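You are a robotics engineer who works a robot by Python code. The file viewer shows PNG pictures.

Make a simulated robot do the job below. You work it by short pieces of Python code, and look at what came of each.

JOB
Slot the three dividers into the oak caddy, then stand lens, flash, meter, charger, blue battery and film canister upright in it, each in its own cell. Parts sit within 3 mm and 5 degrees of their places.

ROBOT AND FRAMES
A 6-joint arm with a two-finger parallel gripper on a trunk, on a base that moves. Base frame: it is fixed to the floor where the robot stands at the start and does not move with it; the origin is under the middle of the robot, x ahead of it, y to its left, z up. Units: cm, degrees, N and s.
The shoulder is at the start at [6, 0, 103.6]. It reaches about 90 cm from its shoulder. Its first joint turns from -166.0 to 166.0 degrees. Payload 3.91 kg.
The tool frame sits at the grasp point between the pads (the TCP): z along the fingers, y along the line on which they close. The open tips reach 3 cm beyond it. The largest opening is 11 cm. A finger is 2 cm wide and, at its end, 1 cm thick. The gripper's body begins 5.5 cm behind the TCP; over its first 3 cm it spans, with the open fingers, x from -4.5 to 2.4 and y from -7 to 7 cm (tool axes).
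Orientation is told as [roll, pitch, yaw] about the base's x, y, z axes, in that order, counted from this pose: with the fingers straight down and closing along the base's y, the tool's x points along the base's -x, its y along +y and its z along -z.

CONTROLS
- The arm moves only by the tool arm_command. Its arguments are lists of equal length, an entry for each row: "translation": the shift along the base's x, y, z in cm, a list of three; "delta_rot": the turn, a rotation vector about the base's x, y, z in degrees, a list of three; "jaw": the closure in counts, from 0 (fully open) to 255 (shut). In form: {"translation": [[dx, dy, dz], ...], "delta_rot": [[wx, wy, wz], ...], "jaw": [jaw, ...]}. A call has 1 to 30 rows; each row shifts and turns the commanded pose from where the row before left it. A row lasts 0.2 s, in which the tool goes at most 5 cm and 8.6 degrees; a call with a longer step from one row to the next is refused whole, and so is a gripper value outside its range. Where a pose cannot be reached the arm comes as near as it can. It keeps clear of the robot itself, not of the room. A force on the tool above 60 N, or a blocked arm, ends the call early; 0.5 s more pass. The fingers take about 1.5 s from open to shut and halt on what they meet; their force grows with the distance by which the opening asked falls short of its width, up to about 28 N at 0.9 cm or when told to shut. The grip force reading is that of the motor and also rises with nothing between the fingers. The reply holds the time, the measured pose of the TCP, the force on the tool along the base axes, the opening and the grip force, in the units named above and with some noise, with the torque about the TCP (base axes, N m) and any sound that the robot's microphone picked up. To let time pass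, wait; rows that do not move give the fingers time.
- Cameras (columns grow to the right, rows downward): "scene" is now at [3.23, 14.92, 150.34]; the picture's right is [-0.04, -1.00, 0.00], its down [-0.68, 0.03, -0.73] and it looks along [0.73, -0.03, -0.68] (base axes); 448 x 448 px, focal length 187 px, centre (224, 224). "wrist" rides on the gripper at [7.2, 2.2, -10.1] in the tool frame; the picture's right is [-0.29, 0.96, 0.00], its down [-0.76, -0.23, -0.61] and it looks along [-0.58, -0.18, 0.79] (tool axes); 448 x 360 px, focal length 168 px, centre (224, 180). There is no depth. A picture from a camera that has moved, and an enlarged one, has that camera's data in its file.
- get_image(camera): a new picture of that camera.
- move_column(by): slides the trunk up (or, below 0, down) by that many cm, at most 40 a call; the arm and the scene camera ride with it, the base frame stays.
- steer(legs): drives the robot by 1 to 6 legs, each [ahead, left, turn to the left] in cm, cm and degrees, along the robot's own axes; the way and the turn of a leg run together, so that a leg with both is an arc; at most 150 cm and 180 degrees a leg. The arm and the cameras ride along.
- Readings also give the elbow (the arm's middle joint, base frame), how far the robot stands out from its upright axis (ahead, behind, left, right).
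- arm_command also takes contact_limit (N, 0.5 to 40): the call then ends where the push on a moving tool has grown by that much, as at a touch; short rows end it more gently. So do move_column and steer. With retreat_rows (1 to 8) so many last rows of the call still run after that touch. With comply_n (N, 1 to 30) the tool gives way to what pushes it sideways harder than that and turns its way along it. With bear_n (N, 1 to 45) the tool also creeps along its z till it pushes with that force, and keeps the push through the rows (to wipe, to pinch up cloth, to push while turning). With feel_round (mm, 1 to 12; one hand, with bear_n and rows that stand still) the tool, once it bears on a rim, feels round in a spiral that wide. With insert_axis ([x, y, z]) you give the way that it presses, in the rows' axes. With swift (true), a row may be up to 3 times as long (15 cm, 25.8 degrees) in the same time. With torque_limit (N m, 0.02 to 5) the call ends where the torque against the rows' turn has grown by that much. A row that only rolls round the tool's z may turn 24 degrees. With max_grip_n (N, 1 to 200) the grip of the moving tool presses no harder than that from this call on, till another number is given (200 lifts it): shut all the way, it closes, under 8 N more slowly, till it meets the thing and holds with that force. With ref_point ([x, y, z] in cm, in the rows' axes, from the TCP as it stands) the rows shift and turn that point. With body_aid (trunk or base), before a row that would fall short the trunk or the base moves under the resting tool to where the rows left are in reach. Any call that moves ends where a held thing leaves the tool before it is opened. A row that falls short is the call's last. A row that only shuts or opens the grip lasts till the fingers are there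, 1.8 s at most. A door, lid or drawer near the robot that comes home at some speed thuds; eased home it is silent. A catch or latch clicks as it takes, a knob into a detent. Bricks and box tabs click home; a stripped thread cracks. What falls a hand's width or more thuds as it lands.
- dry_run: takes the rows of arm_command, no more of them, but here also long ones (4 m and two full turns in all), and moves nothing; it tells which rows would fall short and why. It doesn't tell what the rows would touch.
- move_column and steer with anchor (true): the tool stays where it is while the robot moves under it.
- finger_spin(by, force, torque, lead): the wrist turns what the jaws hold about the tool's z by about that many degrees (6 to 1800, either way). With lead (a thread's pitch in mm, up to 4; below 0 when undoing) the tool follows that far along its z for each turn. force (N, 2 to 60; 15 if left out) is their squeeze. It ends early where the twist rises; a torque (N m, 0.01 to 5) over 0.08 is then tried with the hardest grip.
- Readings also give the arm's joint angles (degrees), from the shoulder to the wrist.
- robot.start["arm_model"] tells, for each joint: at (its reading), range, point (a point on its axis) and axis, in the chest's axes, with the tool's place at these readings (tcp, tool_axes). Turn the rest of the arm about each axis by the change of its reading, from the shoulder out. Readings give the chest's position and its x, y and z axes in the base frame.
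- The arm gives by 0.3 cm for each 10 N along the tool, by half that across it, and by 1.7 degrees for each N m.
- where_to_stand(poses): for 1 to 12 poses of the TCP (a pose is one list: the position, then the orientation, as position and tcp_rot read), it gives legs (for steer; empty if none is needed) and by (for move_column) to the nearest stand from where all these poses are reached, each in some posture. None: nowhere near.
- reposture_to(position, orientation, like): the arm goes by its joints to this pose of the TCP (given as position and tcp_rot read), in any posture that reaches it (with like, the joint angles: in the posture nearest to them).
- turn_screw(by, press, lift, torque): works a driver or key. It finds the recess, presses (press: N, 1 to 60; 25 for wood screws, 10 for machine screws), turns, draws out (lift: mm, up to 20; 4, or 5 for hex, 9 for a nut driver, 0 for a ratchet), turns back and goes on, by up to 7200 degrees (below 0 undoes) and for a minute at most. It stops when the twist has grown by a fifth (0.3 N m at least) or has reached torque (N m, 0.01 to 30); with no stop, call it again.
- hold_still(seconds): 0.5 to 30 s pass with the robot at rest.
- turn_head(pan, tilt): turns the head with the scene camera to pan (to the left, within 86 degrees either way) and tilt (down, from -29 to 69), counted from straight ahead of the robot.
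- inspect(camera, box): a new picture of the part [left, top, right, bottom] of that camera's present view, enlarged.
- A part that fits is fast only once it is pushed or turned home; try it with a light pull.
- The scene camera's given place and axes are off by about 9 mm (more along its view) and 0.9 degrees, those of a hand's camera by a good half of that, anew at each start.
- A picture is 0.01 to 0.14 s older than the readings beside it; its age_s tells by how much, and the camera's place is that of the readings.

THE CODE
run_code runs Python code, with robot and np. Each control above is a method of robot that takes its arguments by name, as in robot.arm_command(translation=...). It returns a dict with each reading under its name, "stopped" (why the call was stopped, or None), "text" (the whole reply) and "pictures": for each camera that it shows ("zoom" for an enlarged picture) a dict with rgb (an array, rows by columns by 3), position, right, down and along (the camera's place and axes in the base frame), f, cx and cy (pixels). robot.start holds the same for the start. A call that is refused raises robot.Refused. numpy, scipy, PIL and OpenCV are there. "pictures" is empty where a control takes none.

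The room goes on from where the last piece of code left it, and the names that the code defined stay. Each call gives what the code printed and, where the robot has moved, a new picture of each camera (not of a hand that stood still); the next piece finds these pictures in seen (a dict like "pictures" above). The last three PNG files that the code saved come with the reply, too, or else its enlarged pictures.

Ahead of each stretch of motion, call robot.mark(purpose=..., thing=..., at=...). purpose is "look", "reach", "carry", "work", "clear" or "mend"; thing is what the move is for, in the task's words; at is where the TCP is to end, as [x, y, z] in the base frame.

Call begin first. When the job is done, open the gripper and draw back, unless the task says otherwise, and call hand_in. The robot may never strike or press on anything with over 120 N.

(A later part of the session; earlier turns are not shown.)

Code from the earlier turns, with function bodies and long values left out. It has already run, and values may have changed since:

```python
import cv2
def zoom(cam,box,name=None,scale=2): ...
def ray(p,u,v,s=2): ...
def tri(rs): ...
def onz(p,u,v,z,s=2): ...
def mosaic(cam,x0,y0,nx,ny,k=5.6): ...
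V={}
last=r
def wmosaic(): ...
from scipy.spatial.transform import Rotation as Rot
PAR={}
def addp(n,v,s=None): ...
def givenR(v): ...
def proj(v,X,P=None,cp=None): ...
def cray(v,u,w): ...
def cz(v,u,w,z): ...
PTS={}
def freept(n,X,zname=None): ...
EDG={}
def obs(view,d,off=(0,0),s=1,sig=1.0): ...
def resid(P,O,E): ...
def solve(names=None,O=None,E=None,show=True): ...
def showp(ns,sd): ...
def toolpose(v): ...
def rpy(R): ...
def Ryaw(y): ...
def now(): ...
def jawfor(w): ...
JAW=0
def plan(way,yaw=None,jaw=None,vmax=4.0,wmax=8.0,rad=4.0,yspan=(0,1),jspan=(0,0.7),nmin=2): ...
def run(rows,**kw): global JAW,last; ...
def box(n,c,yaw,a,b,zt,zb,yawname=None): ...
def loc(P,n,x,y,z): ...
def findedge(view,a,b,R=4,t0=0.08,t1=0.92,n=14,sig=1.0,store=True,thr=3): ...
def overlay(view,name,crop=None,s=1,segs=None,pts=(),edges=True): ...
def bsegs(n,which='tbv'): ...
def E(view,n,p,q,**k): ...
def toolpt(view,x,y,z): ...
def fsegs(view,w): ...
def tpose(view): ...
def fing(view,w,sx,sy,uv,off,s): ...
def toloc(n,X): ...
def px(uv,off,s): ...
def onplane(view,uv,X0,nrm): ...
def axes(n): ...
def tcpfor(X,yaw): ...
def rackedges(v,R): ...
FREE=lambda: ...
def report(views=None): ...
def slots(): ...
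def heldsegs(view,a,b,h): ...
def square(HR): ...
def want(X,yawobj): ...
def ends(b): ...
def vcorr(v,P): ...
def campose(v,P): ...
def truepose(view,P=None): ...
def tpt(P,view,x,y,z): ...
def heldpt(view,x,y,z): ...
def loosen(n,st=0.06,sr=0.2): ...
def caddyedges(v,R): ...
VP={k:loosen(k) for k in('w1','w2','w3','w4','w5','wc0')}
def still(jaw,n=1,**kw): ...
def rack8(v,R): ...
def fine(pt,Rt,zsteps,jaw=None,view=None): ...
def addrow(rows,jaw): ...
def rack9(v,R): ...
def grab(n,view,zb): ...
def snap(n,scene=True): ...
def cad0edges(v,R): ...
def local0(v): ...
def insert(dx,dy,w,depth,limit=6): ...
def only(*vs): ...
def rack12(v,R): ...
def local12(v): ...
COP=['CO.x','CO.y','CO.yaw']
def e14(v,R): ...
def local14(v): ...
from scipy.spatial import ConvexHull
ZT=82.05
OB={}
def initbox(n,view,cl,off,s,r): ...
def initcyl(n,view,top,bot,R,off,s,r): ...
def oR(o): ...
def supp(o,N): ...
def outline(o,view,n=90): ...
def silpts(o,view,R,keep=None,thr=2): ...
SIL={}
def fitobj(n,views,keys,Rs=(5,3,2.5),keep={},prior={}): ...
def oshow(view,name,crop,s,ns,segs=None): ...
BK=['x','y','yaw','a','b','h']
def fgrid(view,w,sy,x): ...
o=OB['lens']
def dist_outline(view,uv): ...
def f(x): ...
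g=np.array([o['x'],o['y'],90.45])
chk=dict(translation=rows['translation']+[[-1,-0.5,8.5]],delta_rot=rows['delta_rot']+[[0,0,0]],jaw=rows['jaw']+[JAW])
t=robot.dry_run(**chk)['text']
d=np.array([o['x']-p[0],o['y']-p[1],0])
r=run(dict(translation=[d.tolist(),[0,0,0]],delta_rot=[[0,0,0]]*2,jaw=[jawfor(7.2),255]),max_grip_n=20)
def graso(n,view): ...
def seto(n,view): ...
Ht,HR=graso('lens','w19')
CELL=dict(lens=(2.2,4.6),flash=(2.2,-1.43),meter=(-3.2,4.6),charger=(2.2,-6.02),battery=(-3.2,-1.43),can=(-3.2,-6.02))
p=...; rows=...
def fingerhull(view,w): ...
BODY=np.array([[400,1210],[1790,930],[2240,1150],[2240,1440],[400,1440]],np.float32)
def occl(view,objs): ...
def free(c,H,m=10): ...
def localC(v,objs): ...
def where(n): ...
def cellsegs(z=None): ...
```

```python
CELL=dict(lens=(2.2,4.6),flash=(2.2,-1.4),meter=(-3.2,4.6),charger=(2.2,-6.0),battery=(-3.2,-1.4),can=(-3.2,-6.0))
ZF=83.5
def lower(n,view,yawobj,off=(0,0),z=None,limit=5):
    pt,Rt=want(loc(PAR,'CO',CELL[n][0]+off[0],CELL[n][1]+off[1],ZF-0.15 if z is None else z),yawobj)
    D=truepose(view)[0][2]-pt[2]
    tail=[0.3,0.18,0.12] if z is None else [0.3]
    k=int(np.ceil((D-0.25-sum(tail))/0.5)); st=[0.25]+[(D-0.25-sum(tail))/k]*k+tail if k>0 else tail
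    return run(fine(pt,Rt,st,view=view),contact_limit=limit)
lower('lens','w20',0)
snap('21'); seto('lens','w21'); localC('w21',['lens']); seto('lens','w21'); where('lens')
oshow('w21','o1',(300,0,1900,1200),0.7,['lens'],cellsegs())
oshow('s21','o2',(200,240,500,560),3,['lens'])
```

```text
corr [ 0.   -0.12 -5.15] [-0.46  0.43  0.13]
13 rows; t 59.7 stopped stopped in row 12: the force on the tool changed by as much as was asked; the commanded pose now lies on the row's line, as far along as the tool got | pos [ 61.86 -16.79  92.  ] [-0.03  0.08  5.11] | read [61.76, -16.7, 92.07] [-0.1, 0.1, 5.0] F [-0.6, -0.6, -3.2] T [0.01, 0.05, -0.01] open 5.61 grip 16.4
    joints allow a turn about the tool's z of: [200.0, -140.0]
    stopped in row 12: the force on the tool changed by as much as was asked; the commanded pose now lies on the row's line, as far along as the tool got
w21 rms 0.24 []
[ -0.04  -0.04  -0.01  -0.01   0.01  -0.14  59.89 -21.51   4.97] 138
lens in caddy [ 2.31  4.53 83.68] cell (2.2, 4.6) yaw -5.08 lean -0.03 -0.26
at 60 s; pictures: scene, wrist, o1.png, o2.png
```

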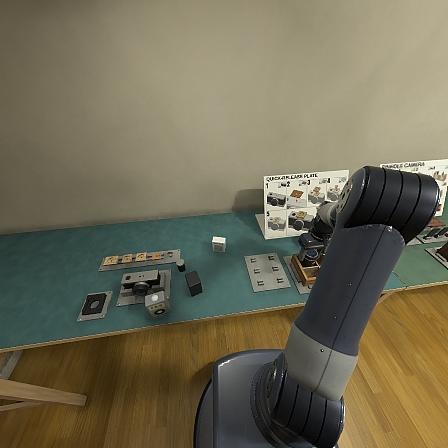

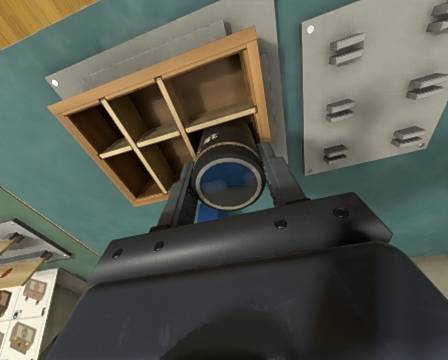

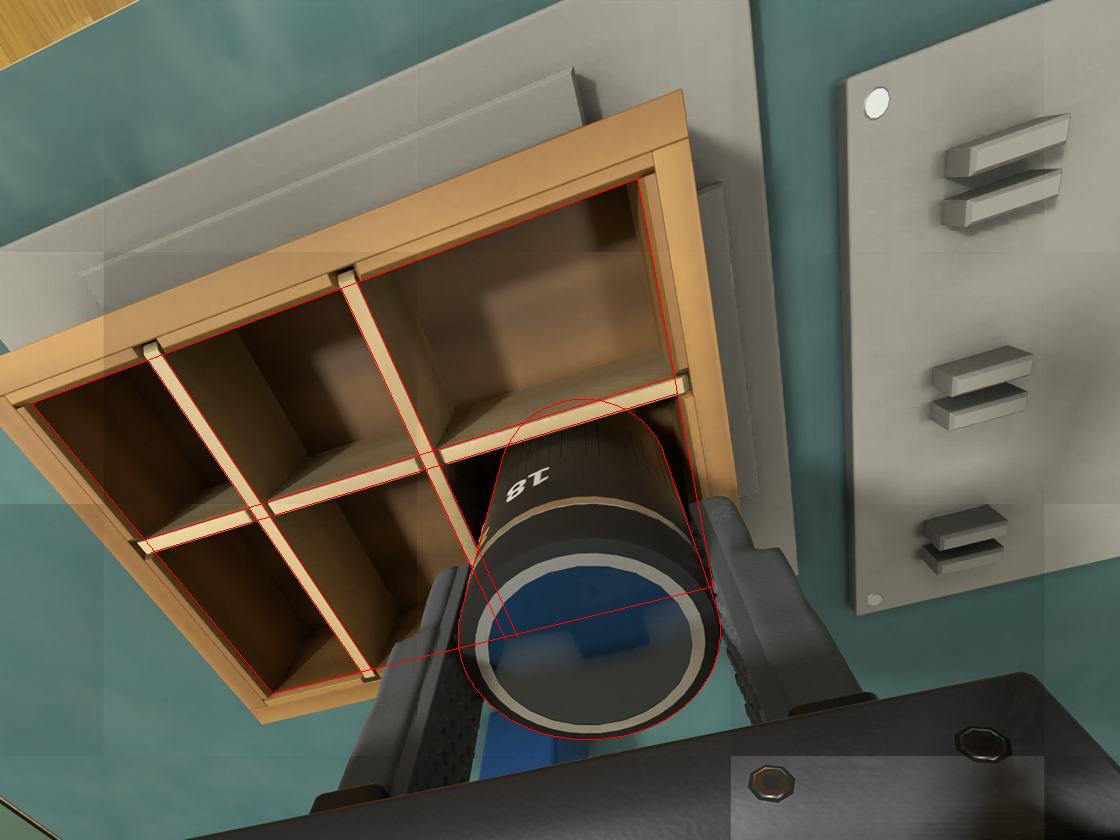

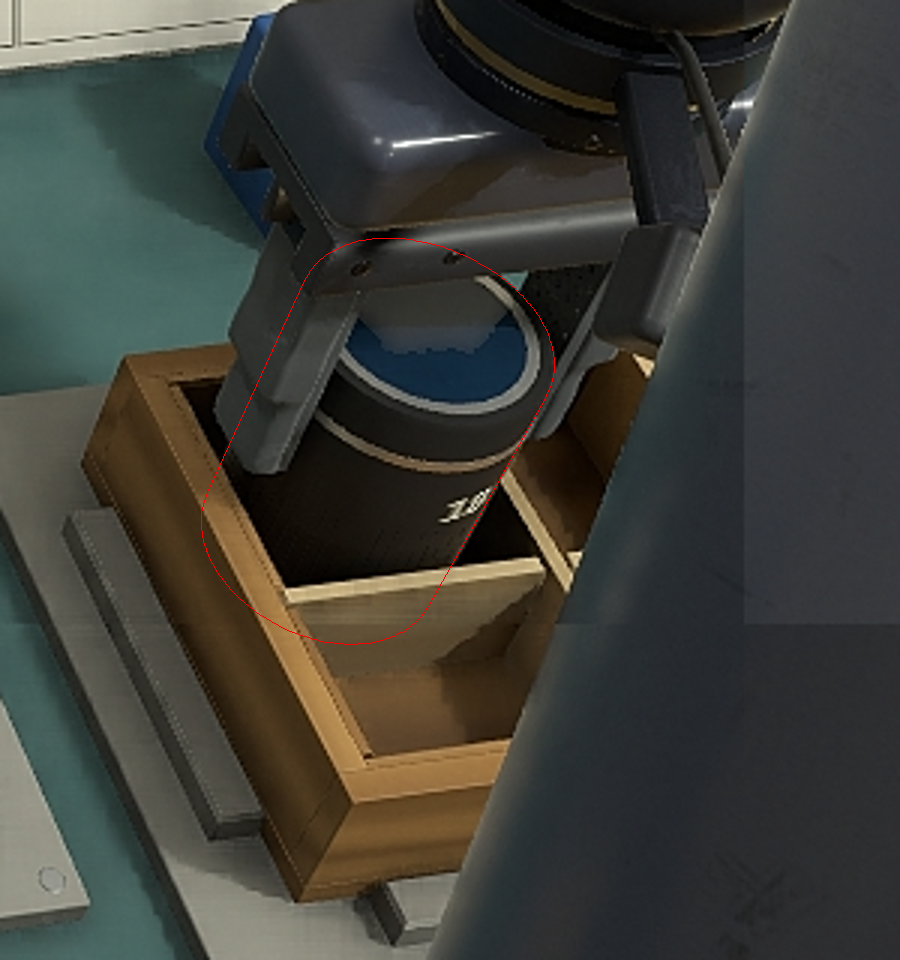

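```python
def release(name,d,w):
    p,_=now(); robot.mark(purpose='clear',thing=name,at=(p+d).tolist())
    return run(dict(translation=[list(d),[0,0,0]],delta_rot=[[0,0,0]]*2,jaw=[JAW,jawfor(w)]))
V['sa']=mosaic('scene',130,220,2,2)
for n in('flash','meter','charger','can'): fitobj(n,['sa'],['x','y']+(['yaw'] if n!='can' else []),Rs=(3,))
release('lens',np.array([-0.06,0.04,-0.14]),7.2)
o=OB['flash']; g=np.array([o['x'],o['y'],ZT+o['h']])
robot.mark(purpose='reach',thing='flash',at=g.tolist())
p,_=now()
rows=plan([[p[0],p[1],99.5],[g[0],g[1],99],g+[0,0,4.5]],yaw=o['yaw']+90,jaw=jawfor(8.4),yspan=(0.09,0.93),jspan=(0.1,0.5),rad=3,vmax=4.2)
run(rows)
snap('22',False); V['s22']=mosaic('scene',250,190,2,2)
oshow('w22','o1',(300,100,1900,1200),0.8,['flash'])
OB['lens'].update(z=ZF,rx=0,ry=0)
oshow('s22','o2',(200,280,620,560),3,['lens'],cellsegs())
```

```text
flash {'x': 54.87, 'y': 29.22, 'z': 82.05, 'yaw': 22.42, 'a': 5.65, 'b': 4.48, 'h': 7.71, 'r': 0.2, 'rx': 0.0, 'ry': 0.0} n 90 med 0.12
meter {'x': 46.86, 'y': 40.65, 'z': 82.05, 'yaw': 16.4, 'a': 3.73, 'b': 6.03, 'h': 10.2, 'r': 0.3, 'rx': 0.0, 'ry': 0.0} n 89 med 0.29
charger {'x': 74.32, 'y': 18.94, 'z': 82.05, 'yaw': -11.18, 'a': 3.17, 'b': 5.59, 'h': 6.56, 'r': 0.2, 'rx': 0.0, 'ry': 0.0} n 90 med 0.27
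can {'x': 64.17, 'y': 35.26, 'z': 82.05, 'yaw': 0.0, 'a': 3.07, 'b': 2.9, 'h': 5.21, 'r': 0.05, 'rx': 0.0, 'ry': 0.0} n 90 med 0.27
2 rows; t 60.4 stopped None | pos [ 61.84 -16.66  91.85] [-0.15  0.04  5.55] | read [61.62, -16.55, 91.83] [-0.1, 0.3, 5.4] F [0.5, 0.3, 0.0] T [-0.03, -0.01, 0.05] open 7.25 grip 0.1
    joints allow a turn about the tool's z of: [200.0, -140.0]
18 rows; t 65.1 stopped None | pos [55.04 29.24 94.36] [  0.04   0.   112.08] | read [54.92, 29.21, 94.28] [0.1, 0.1, 112.2] F [0.1, 0.1, 0.6] T [0.0, 0.02, 0.01] open 8.43 grip 0.1
    joints allow a turn about the tool's z of: [250.0, -90.0]
at 65 s; pictures: scene, wrist, o1.png, o2.png
```

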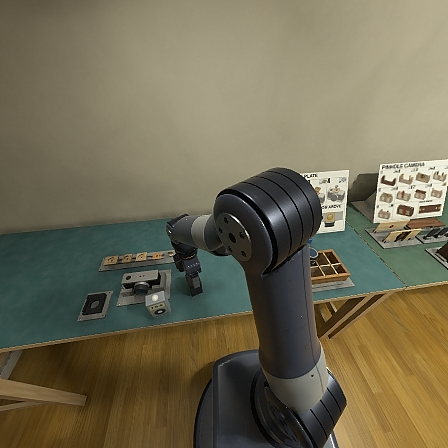

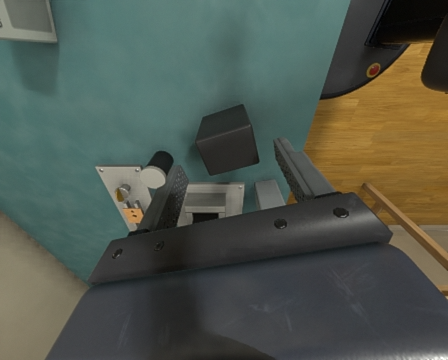

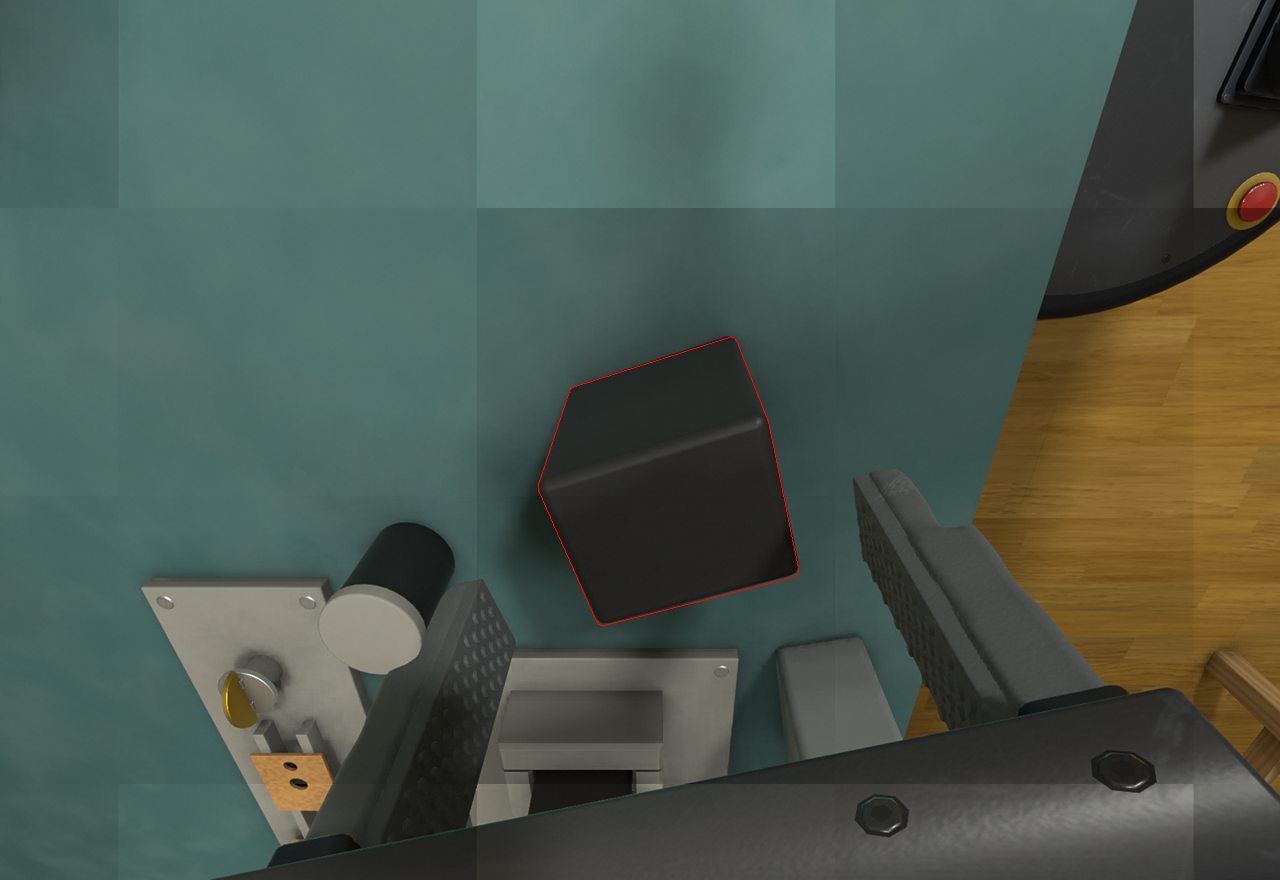

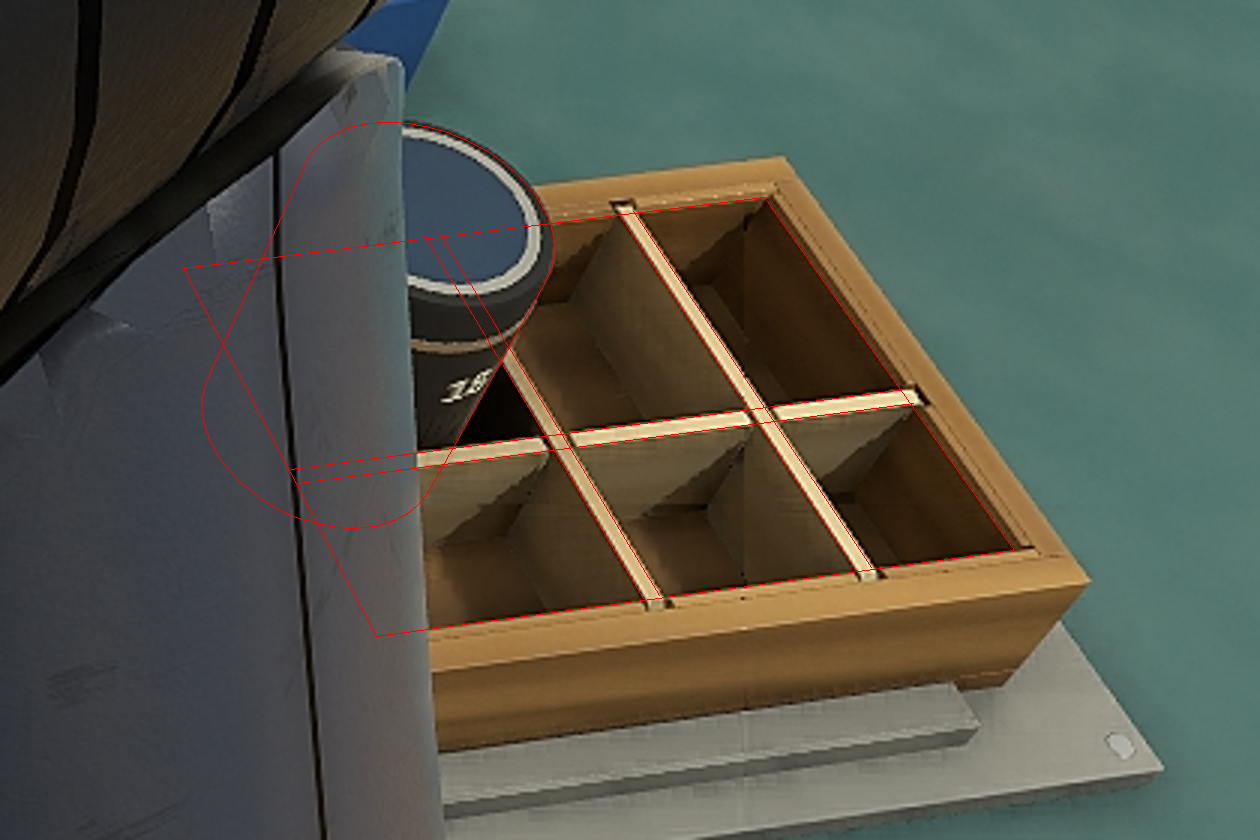

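```python
def keepfree(view,objs=(),m=8):
    V[view].setdefault('w',last['opening']); H=occl(view,objs); return {view:lambda c:free(c,H,m)}
fitobj('flash',['s0','s1','w22'],BK,Rs=(3,2.5))
o=OB['flash']; fitobj('flash',['w22'],['x','y','yaw'],Rs=(3,))
g=np.array([o['x'],o['y'],ZT+o['h']])
run(fine(g,Ryaw(o['yaw']+90),[1,1.6,1.4,0.6],view='w22'))
snap('23',False); x0=(o['x'],o['y']); fitobj('flash',['w23'],['x','y','yaw'],Rs=(8,3),keep=keepfree('w23'))
if len(SIL[('flash','w23')])>60 and np.hypot(o['x']-x0[0],o['y']-x0[1])<0.3:
    r=still(255,max_grip_n=20)
    snap('24',False); fitobj('flash',['w24'],['x','y','yaw'],Rs=(10,4,3),keep=keepfree('w24',m=2))
    Ht,HR=graso('flash','w24'); print(Ht,HR)
    oshow('w24','o1',(700,400,1700,1200),1.2,['flash'])
```

```text
flash {'x': 54.89, 'y': 29.2, 'z': 82.05, 'yaw': 23.47, 'a': 5.67, 'b': 4.46, 'h': 7.6, 'r': 0.2, 'rx': 0.0, 'ry': 0.0} n 270 med 0.37
flash {'x': 54.89, 'y': 29.19, 'z': 82.05, 'yaw': 23.98, 'a': 5.67, 'b': 4.46, 'h': 7.6, 'r': 0.2, 'rx': 0.0, 'ry': 0.0} n 90 med 0.62
  corr [-0.15 -0.05 -4.71] [ 0.02 -0.03  1.9 ]
4 rows; t 66.2 stopped None | pos [54.68 29.15 89.45] [  0.19   0.07 114.02] | read [54.7, 29.26, 89.48] [0.2, 0.0, 114.1] F [0.2, -0.3, 1.4] T [-0.02, 0.0, -0.01] open 8.43 grip 0.0
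    joints allow a turn about the tool's z of: [250.0, -90.0]
flash {'x': 54.83, 'y': 29.28, 'z': 82.05, 'yaw': 22.61, 'a': 5.67, 'b': 4.46, 'h': 7.6, 'r': 0.2, 'rx': 0.0, 'ry': 0.0} n 81 med 0.36
1 rows; t 67.6 stopped None | pos [54.6  29.11 89.48] [  0.15   0.32 114.17] | read [54.58, 29.28, 89.52] [0.0, 0.4, 114.2] F [-0.4, -0.1, -0.6] T [0.02, 0.0, 0.03] open 5.69 grip 18.7
    mean force: [-0.14, 0.11, 0.24]
    joints allow a turn about the tool's z of: [250.0, -90.0]
flash {'x': 54.75, 'y': 29.16, 'z': 82.05, 'yaw': 24.51, 'a': 5.67, 'b': 4.46, 'h': 7.6, 'r': 0.2, 'rx': 0.0, 'ry': 0.0} n 46 med 0.28
[-0.02 -0.18  7.43] [[-0.01 -1.    0.01]
 [-1.    0.01  0.  ]
 [-0.   -0.01 -1.  ]]
at 68 s; pictures: scene, wrist, o1.png
```

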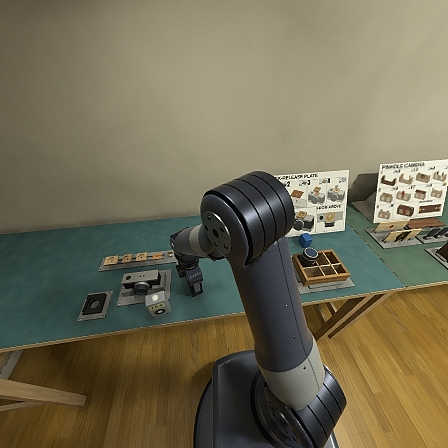

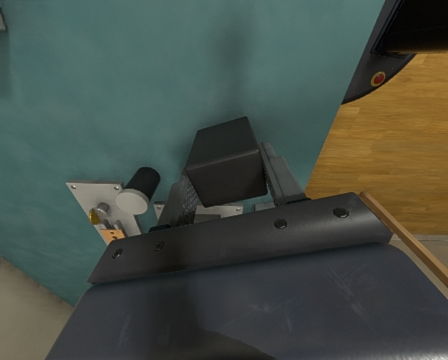

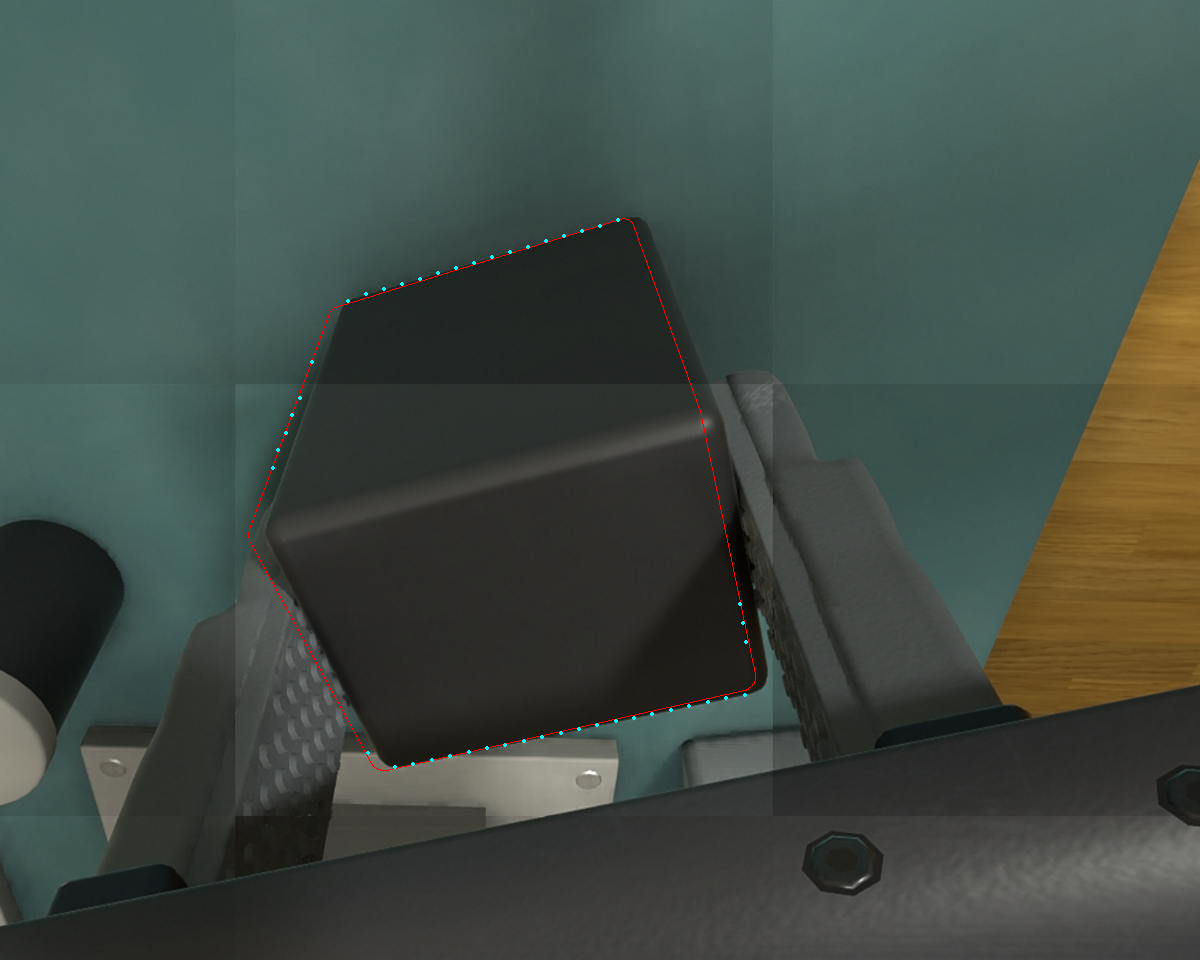

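```python
Ht[1]=0; HR=square(HR); seto('flash','w24'); o.update(a=5.62,b=4.42,h=7.7,z=ZT)
fitobj('flash',['w24'],['x','y','yaw','h'],Rs=(5,3,3),keep=keepfree('w24',m=2),prior={'h':0.05})
Ht,HR=graso('flash','w24'); print(Ht,HR); HR=square(HR); Ht[1]=0
OFF=dict(flash=(0.08,0.05),meter=(0.05,0.08),charger=(0.1,0.0))
tgt,Rt=want(loc(PAR,'CO',2.28,-1.4,PAR['zc']+0.9),PAR['CO.yaw']); print(tgt,rpy(Rt))
p,_=now()
rows=plan([[p[0],p[1],98],[tgt[0]-1.2,tgt[1]+11,103],[tgt[0],tgt[1]-0.3,103],tgt],yaw=rpy(Rt)[2],yspan=(0.12,0.7),rad=2.5,vmax=3.8)
print(robot.dry_run(**rows)['text'])
robot.mark(purpose='carry',thing='flash',at=(tgt-[0,0,4.75]).tolist())
run(rows)
snap('25'); seto('flash','w25'); localC('w25',['flash','lens']); seto('flash','w25'); where('flash')
oshow('w25','o1',(300,0,1900,1200),0.9,['flash','lens'],cellsegs())
oshow('s25','o2',(200,240,560,560),3,['flash','lens'])
```

```text
flash {'x': 54.56, 'y': 29.02, 'z': 82.05, 'yaw': 24.28, 'a': 5.62, 'b': 4.42, 'h': 7.71, 'r': 0.2, 'rx': -0.06, 'ry': 0.14} n 57 med 0.47
[0.03 0.05 7.44] [[-0.   -1.    0.01]
 [-1.    0.   -0.  ]
 [-0.   -0.01 -1.  ]]
[ 62.27 -22.64  95.68] [ 0.    0.32 94.97]
every row is in reach
20 rows; t 72.1 stopped None | pos [ 62.35 -22.88  95.97] [-0.36 -0.32 94.91] | read [62.34, -22.88, 95.98] [-0.4, -0.1, 94.9] F [0.4, -0.3, -1.9] T [0.03, 0.04, 0.01] open 5.69 grip 18.6
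    joints allow a turn about the tool's z of: [300.0, -40.0]
w25 rms 0.71 [(('CO:nrt', 'CO:frt'), 0.2)]
[ -0.02  -0.01  -0.07  -0.04   0.06  -0.09  59.87 -21.55   4.91] 82
flash in caddy [ 2.36 -1.54 88.47] cell (2.2, -1.4) yaw -0.09 lean 0.62 -0.24
at 72 s; pictures: scene, wrist, o1.png, o2.png
```

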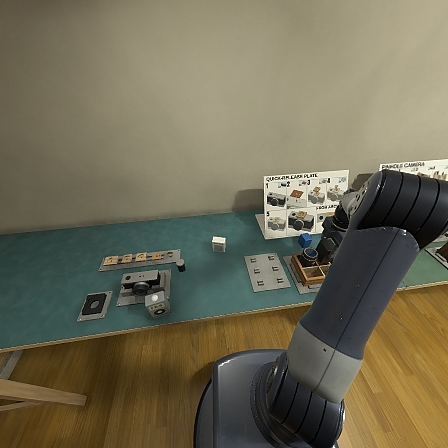

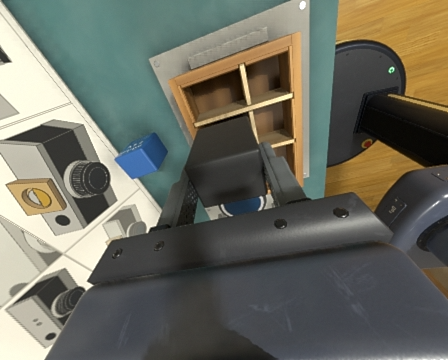

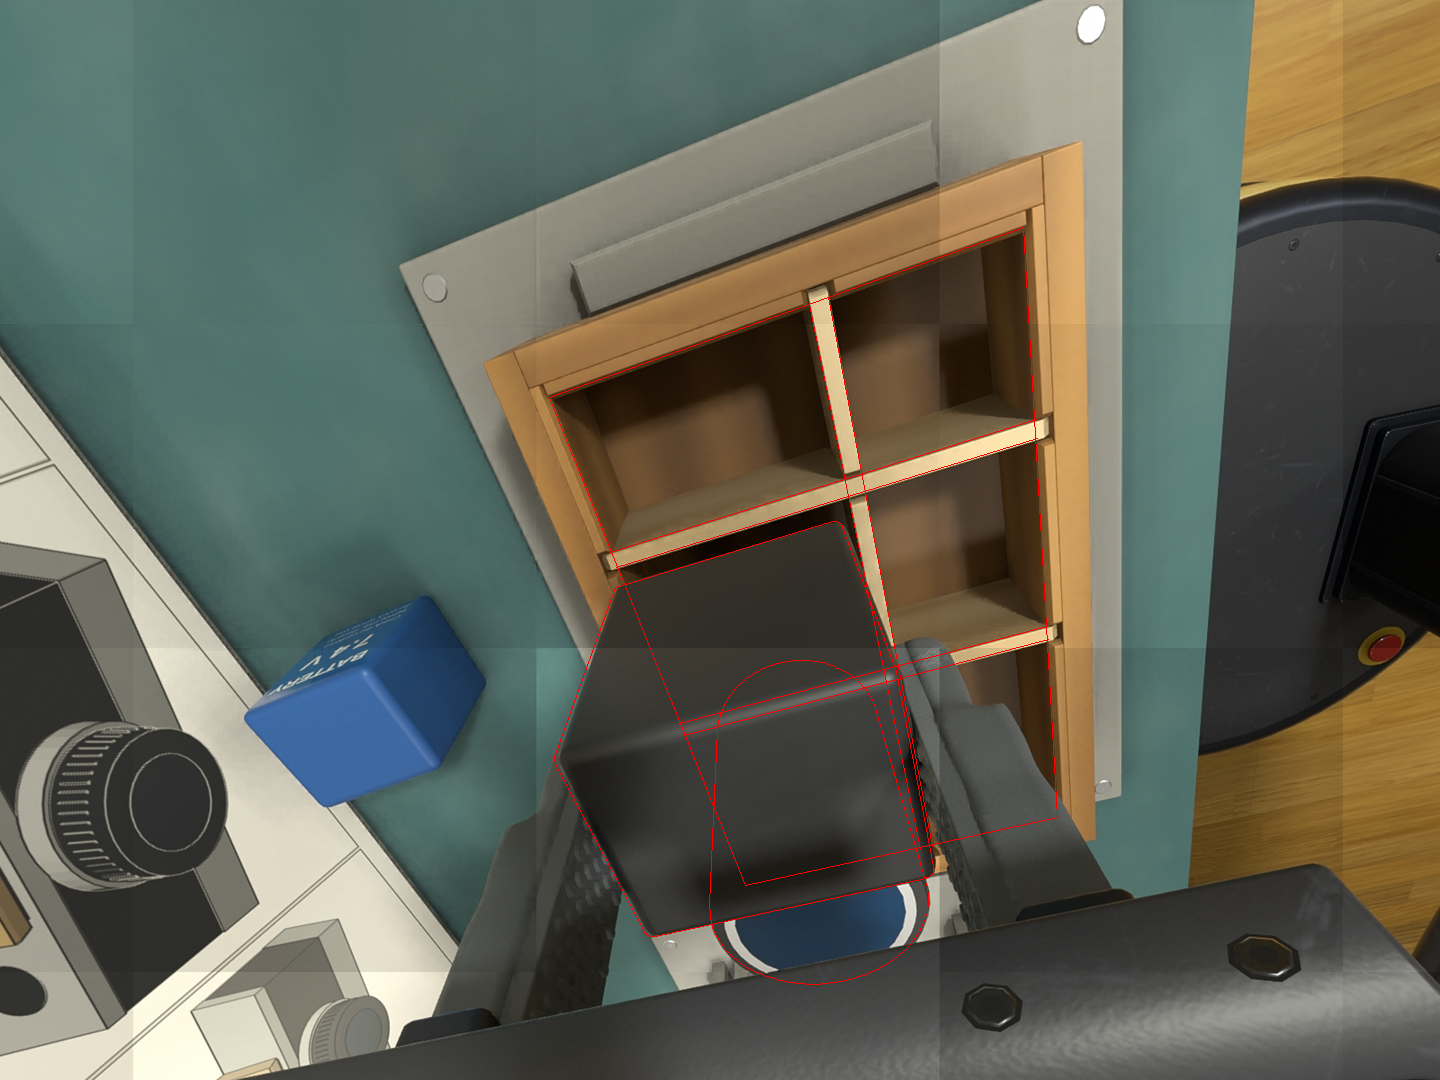

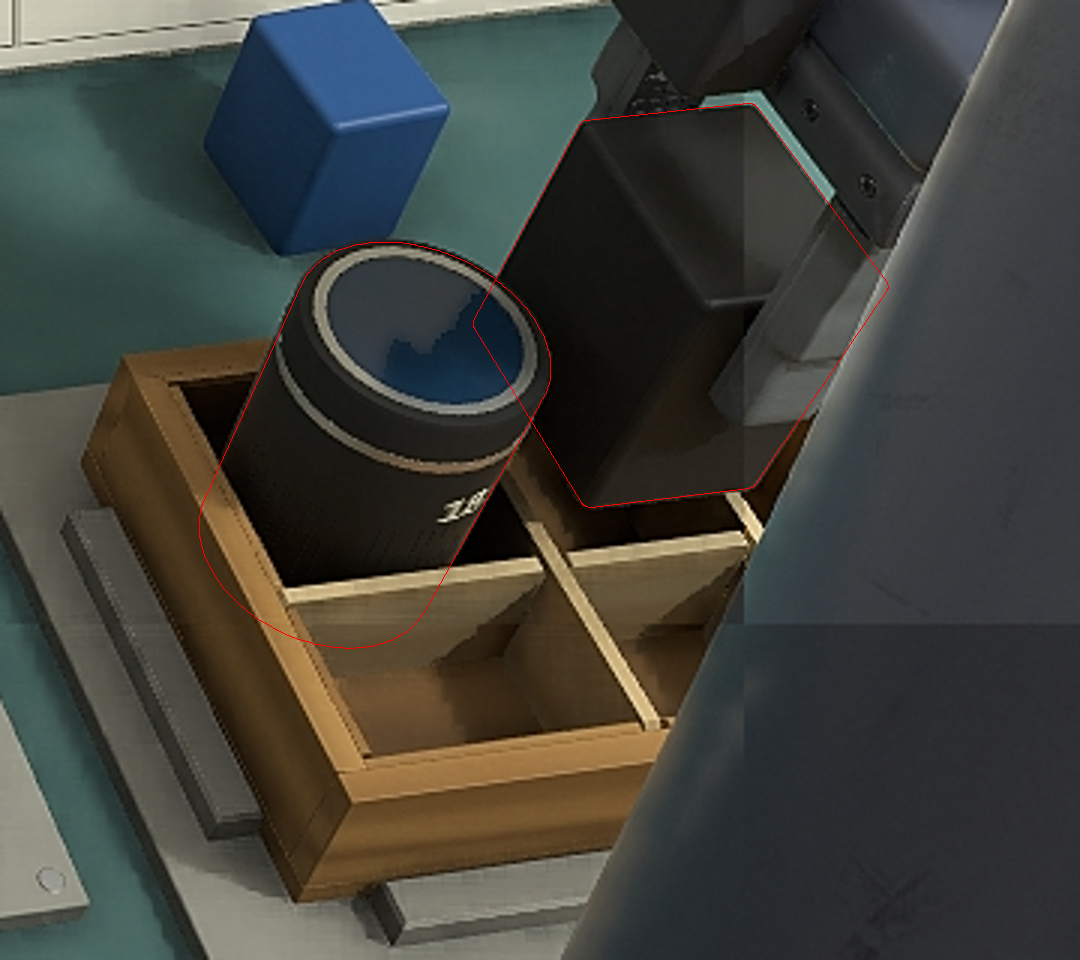

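```python
Ht[1]=0.04
NS=[26]
def look(n,others,scene=False):
    k=str(NS[0]); NS[0]+=1; snap(k,scene); v='w'+k; seto(n,v); localC(v,[n]+others); seto(n,v); where(n); return v
lower('flash','w25',PAR['CO.yaw'],off=(0.03,0),z=PAR['zc']+0.3)
v=look('flash',['lens'])
c=toloc('CO',[o['x'],o['y'],0])[:2]-CELL['flash']
if np.abs(c).max()<0.2:
    lower('flash',v,PAR['CO.yaw'],off=(0.04,0.02))
    v=look('flash',['lens'],True)
oshow(v,'o1',(300,0,1900,1200),0.7,['flash'],cellsegs())
```

```text
corr [-0.07  0.21 -0.82] [-0.62  0.24  0.08]
3 rows; t 73.8 stopped None | pos [ 62.35 -22.35  95.09] [ 0.23  0.2  94.98] | read [62.11, -22.31, 95.01] [0.3, 0.2, 94.9] F [1.1, -0.2, -2.0] T [-0.04, -0.02, 0.0] open 5.69 grip 18.7
    joints allow a turn about the tool's z of: [300.0, -40.0]
w26 rms 0.45 []
[ -0.04  -0.06  -0.13  -0.1    0.12  -0.11  59.88 -21.59   4.89] 83
flash in caddy [ 2.25 -1.11 87.52] cell (2.2, -1.4) yaw -0.02 lean -0.0 0.35
at 74 s; pictures: scene, wrist, o1.png
```

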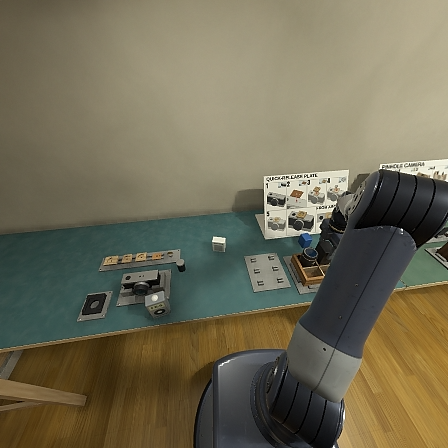

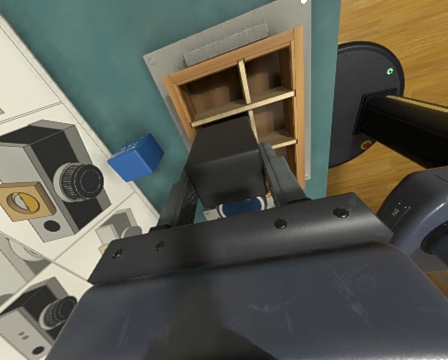

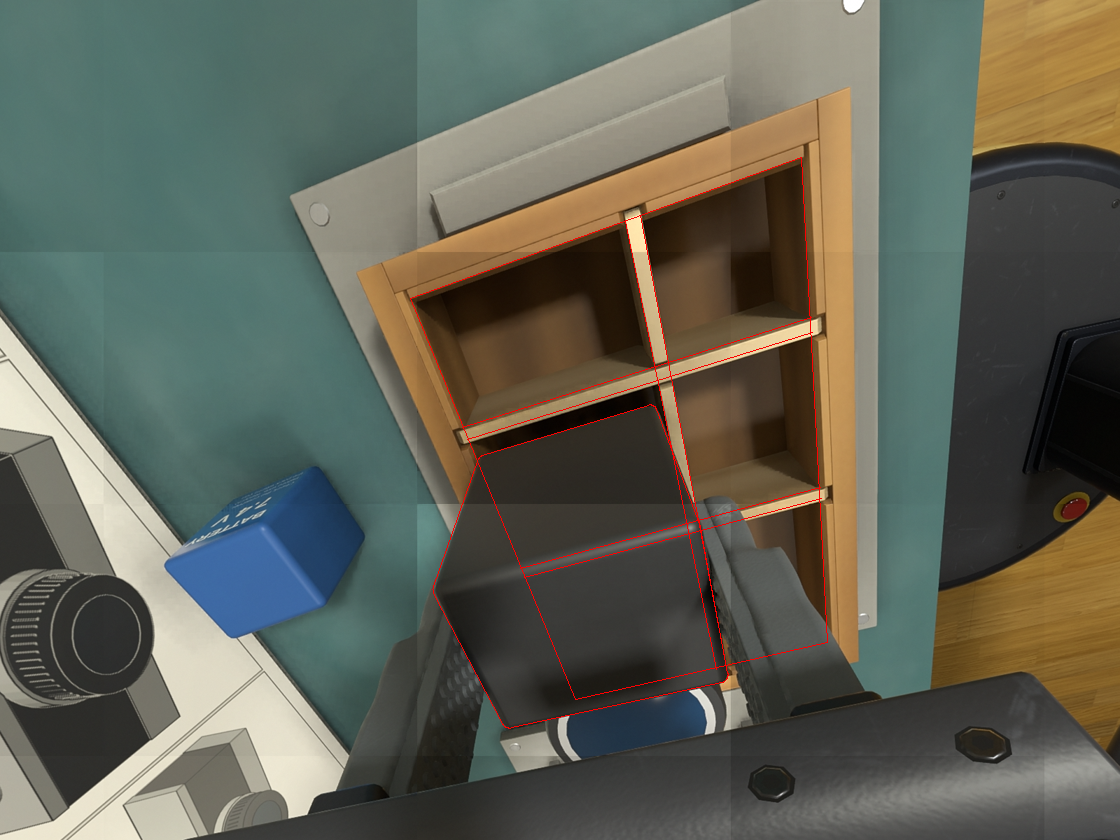

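```python
DIV=[]
for i,x in enumerate((-1.2,-0.8)):
    for e,y in(('a',-7.7),('b',7.7)): PTS[f'dx{i}{e}']=lambda P,x=x,y=y:loc(P,'CO',x,y,87.3)
    DIV.append((f'dx{i}a',f'dx{i}b'))
for i,y in enumerate((-4.2,-3.8,1.0,1.4)):
    for e,x in(('a',-5.1),('b',5.1)): PTS[f'dy{i}{e}']=lambda P,x=x,y=y:loc(P,'CO',x,y,87.3)
    DIV.append((f'dy{i}a',f'dy{i}b'))
for n,val,s in zip(COP,(59.87,-21.52,5.03),(0.05,0.05,0.15)): addp(n,val,s)
def localC(v,objs):
    V[v].setdefault('w',last['opening'])
    for R in(9,4,2.5):
        H=occl(v,objs); q=proj(v,np.array([PTS[f'CO:{a}{b}{c}'](PAR) for a in'nf' for b in'lr' for c in'tb'])); HC=H+[q[ConvexHull(q).vertices].astype(np.float32)]
        for k in [k for k in EDG if k[0]==v]: del EDG[k]
        cam=campose(V[v],PAR)
        for a0,a1 in DIV+bsegs('CP','t')+bsegs('RP','t')+(bsegs('CO','t') if R<9 else []):
            if min(((PTS[a](PAR)-cam[0])@cam[1])[2] for a in(a0,a1))<2: continue
            pts=[c for c in findedge(v,a0,a1,R=R,t0=0.03,t1=0.97,n=20,store=False) if free(c,HC if a0[1]=='P' else H)]
            if len(pts)>=2: EDG[(v,a0,a1)]=(np.array(pts),1.5)
        solve(VP[v]+(COP if R<9 else []),show=False,**only(v))
    report([v]); print(np.array([PAR[n] for n in VP[v]+COP]),sum(len(e[0]) for k,e in EDG.items() if k[0]==v))
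localC(v,['flash','lens']); seto('flash',v); where('flash')
c=toloc('CO',[o['x'],o['y'],o['z']])
insert(0.0,(-1.38-c[1])*0.85,[0,0,0],c[2]-ZF+0.15,limit=5)
v=look('flash',['lens'],True)
oshow(v,'o1',(300,0,1900,1200),0.7,['flash'],cellsegs())
```

```text
w26 rms 0.5 [(('CP:frt', 'CP:flt'), 1.3)]
[ -0.06  -0.07  -0.1   -0.08   0.06  -0.11  59.87 -21.5    4.88] 153
flash in caddy [ 2.24 -1.2  87.55] cell (2.2, -1.4) yaw -0.02 lean 0.02 0.3
12 rows; t 76.6 stopped stopped in row 12: the force on the tool changed by as much as was asked; the commanded pose now lies on the row's line, as far along as the tool got | pos [ 62.37 -22.62  91.17] [ 0.3   0.17 95.07] | read [62.29, -22.66, 91.09] [0.2, 0.3, 94.9] F [0.3, -0.5, -1.0] T [0.0, -0.02, 0.03] open 5.69 grip 18.5
    joints allow a turn about the tool's z of: [300.0, -40.0]
    stopped in row 12: the force on the tool changed by as much as was asked; the commanded pose now lies on the row's line, as far along as the tool got
w27 rms 0.47 [(('CO:frt', 'CO:flt'), -1.2)]
[ -0.06   0.03  -0.09  -0.06  -0.02  -0.17  59.88 -21.53   4.88] 118
flash in caddy [ 2.25 -1.33 83.64] cell (2.2, -1.4) yaw 0.02 lean 0.05 0.29
at 77 s; pictures: scene, wrist, o1.png
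```

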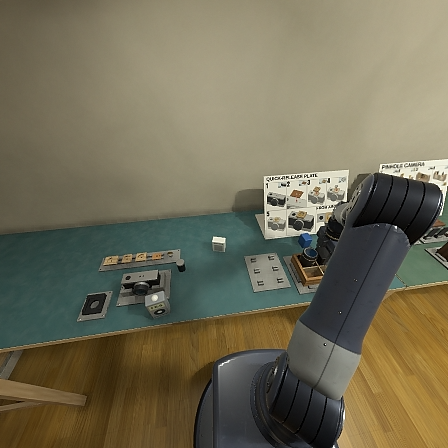

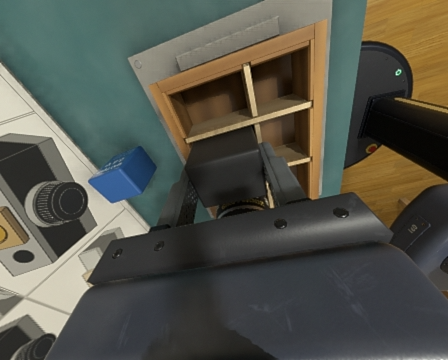

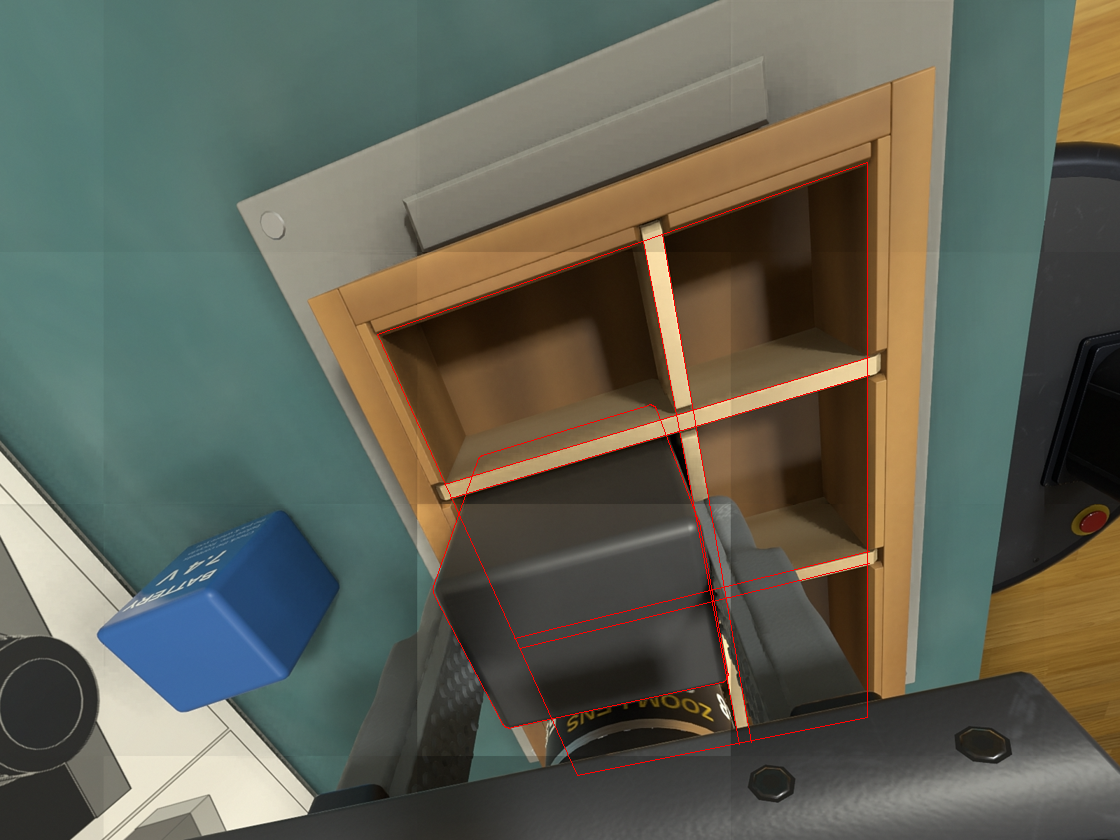

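```python
release('flash',np.array([0,0,-0.08]),7.2); OB['flash'].update(z=ZF,rx=0,ry=0)
o=OB['meter']; g=np.array([o['x'],o['y'],ZT+o['h']-0.5])
robot.mark(purpose='reach',thing='meter',at=g.tolist())
p,_=now()
run(plan([[p[0],p[1],100],[g[0],g[1],101],g+[0,0,5.2]],yaw=o['yaw'],jaw=jawfor(8.6),yspan=(0.11,0.9),jspan=(0.1,0.5),rad=3,vmax=4.2))
snap('28',False); V['s28']=mosaic('scene',250,190,2,2); NS[0]=31
oshow('w28','o1',(300,100,1900,1200),0.8,['meter'])
oshow('s28','o2',(200,240,620,560),3,['lens','flash'],cellsegs())
```

```text
2 rows; t 77.5 stopped None | pos [ 62.39 -22.67  91.15] [ 0.36  0.15 95.07] | read [62.32, -22.7, 91.08] [0.3, 0.2, 94.9] F [0.1, -0.5, -0.1] T [0.0, -0.01, 0.0] open 7.17 grip 0.2
    joints allow a turn about the tool's z of: [300.0, -40.0]
20 rows; t 82.7 stopped None | pos [46.83 40.65 96.75] [-0.62  0.16 16.27] | read [46.64, 40.77, 96.9] [-0.5, 0.2, 16.2] F [-0.6, 0.3, -1.1] T [0.0, -0.02, 0.0] open 8.58 grip 0.0
    joints allow a turn about the tool's z of: [130.0, -210.0]
at 83 s; pictures: scene, wrist, o1.png, o2.png
```

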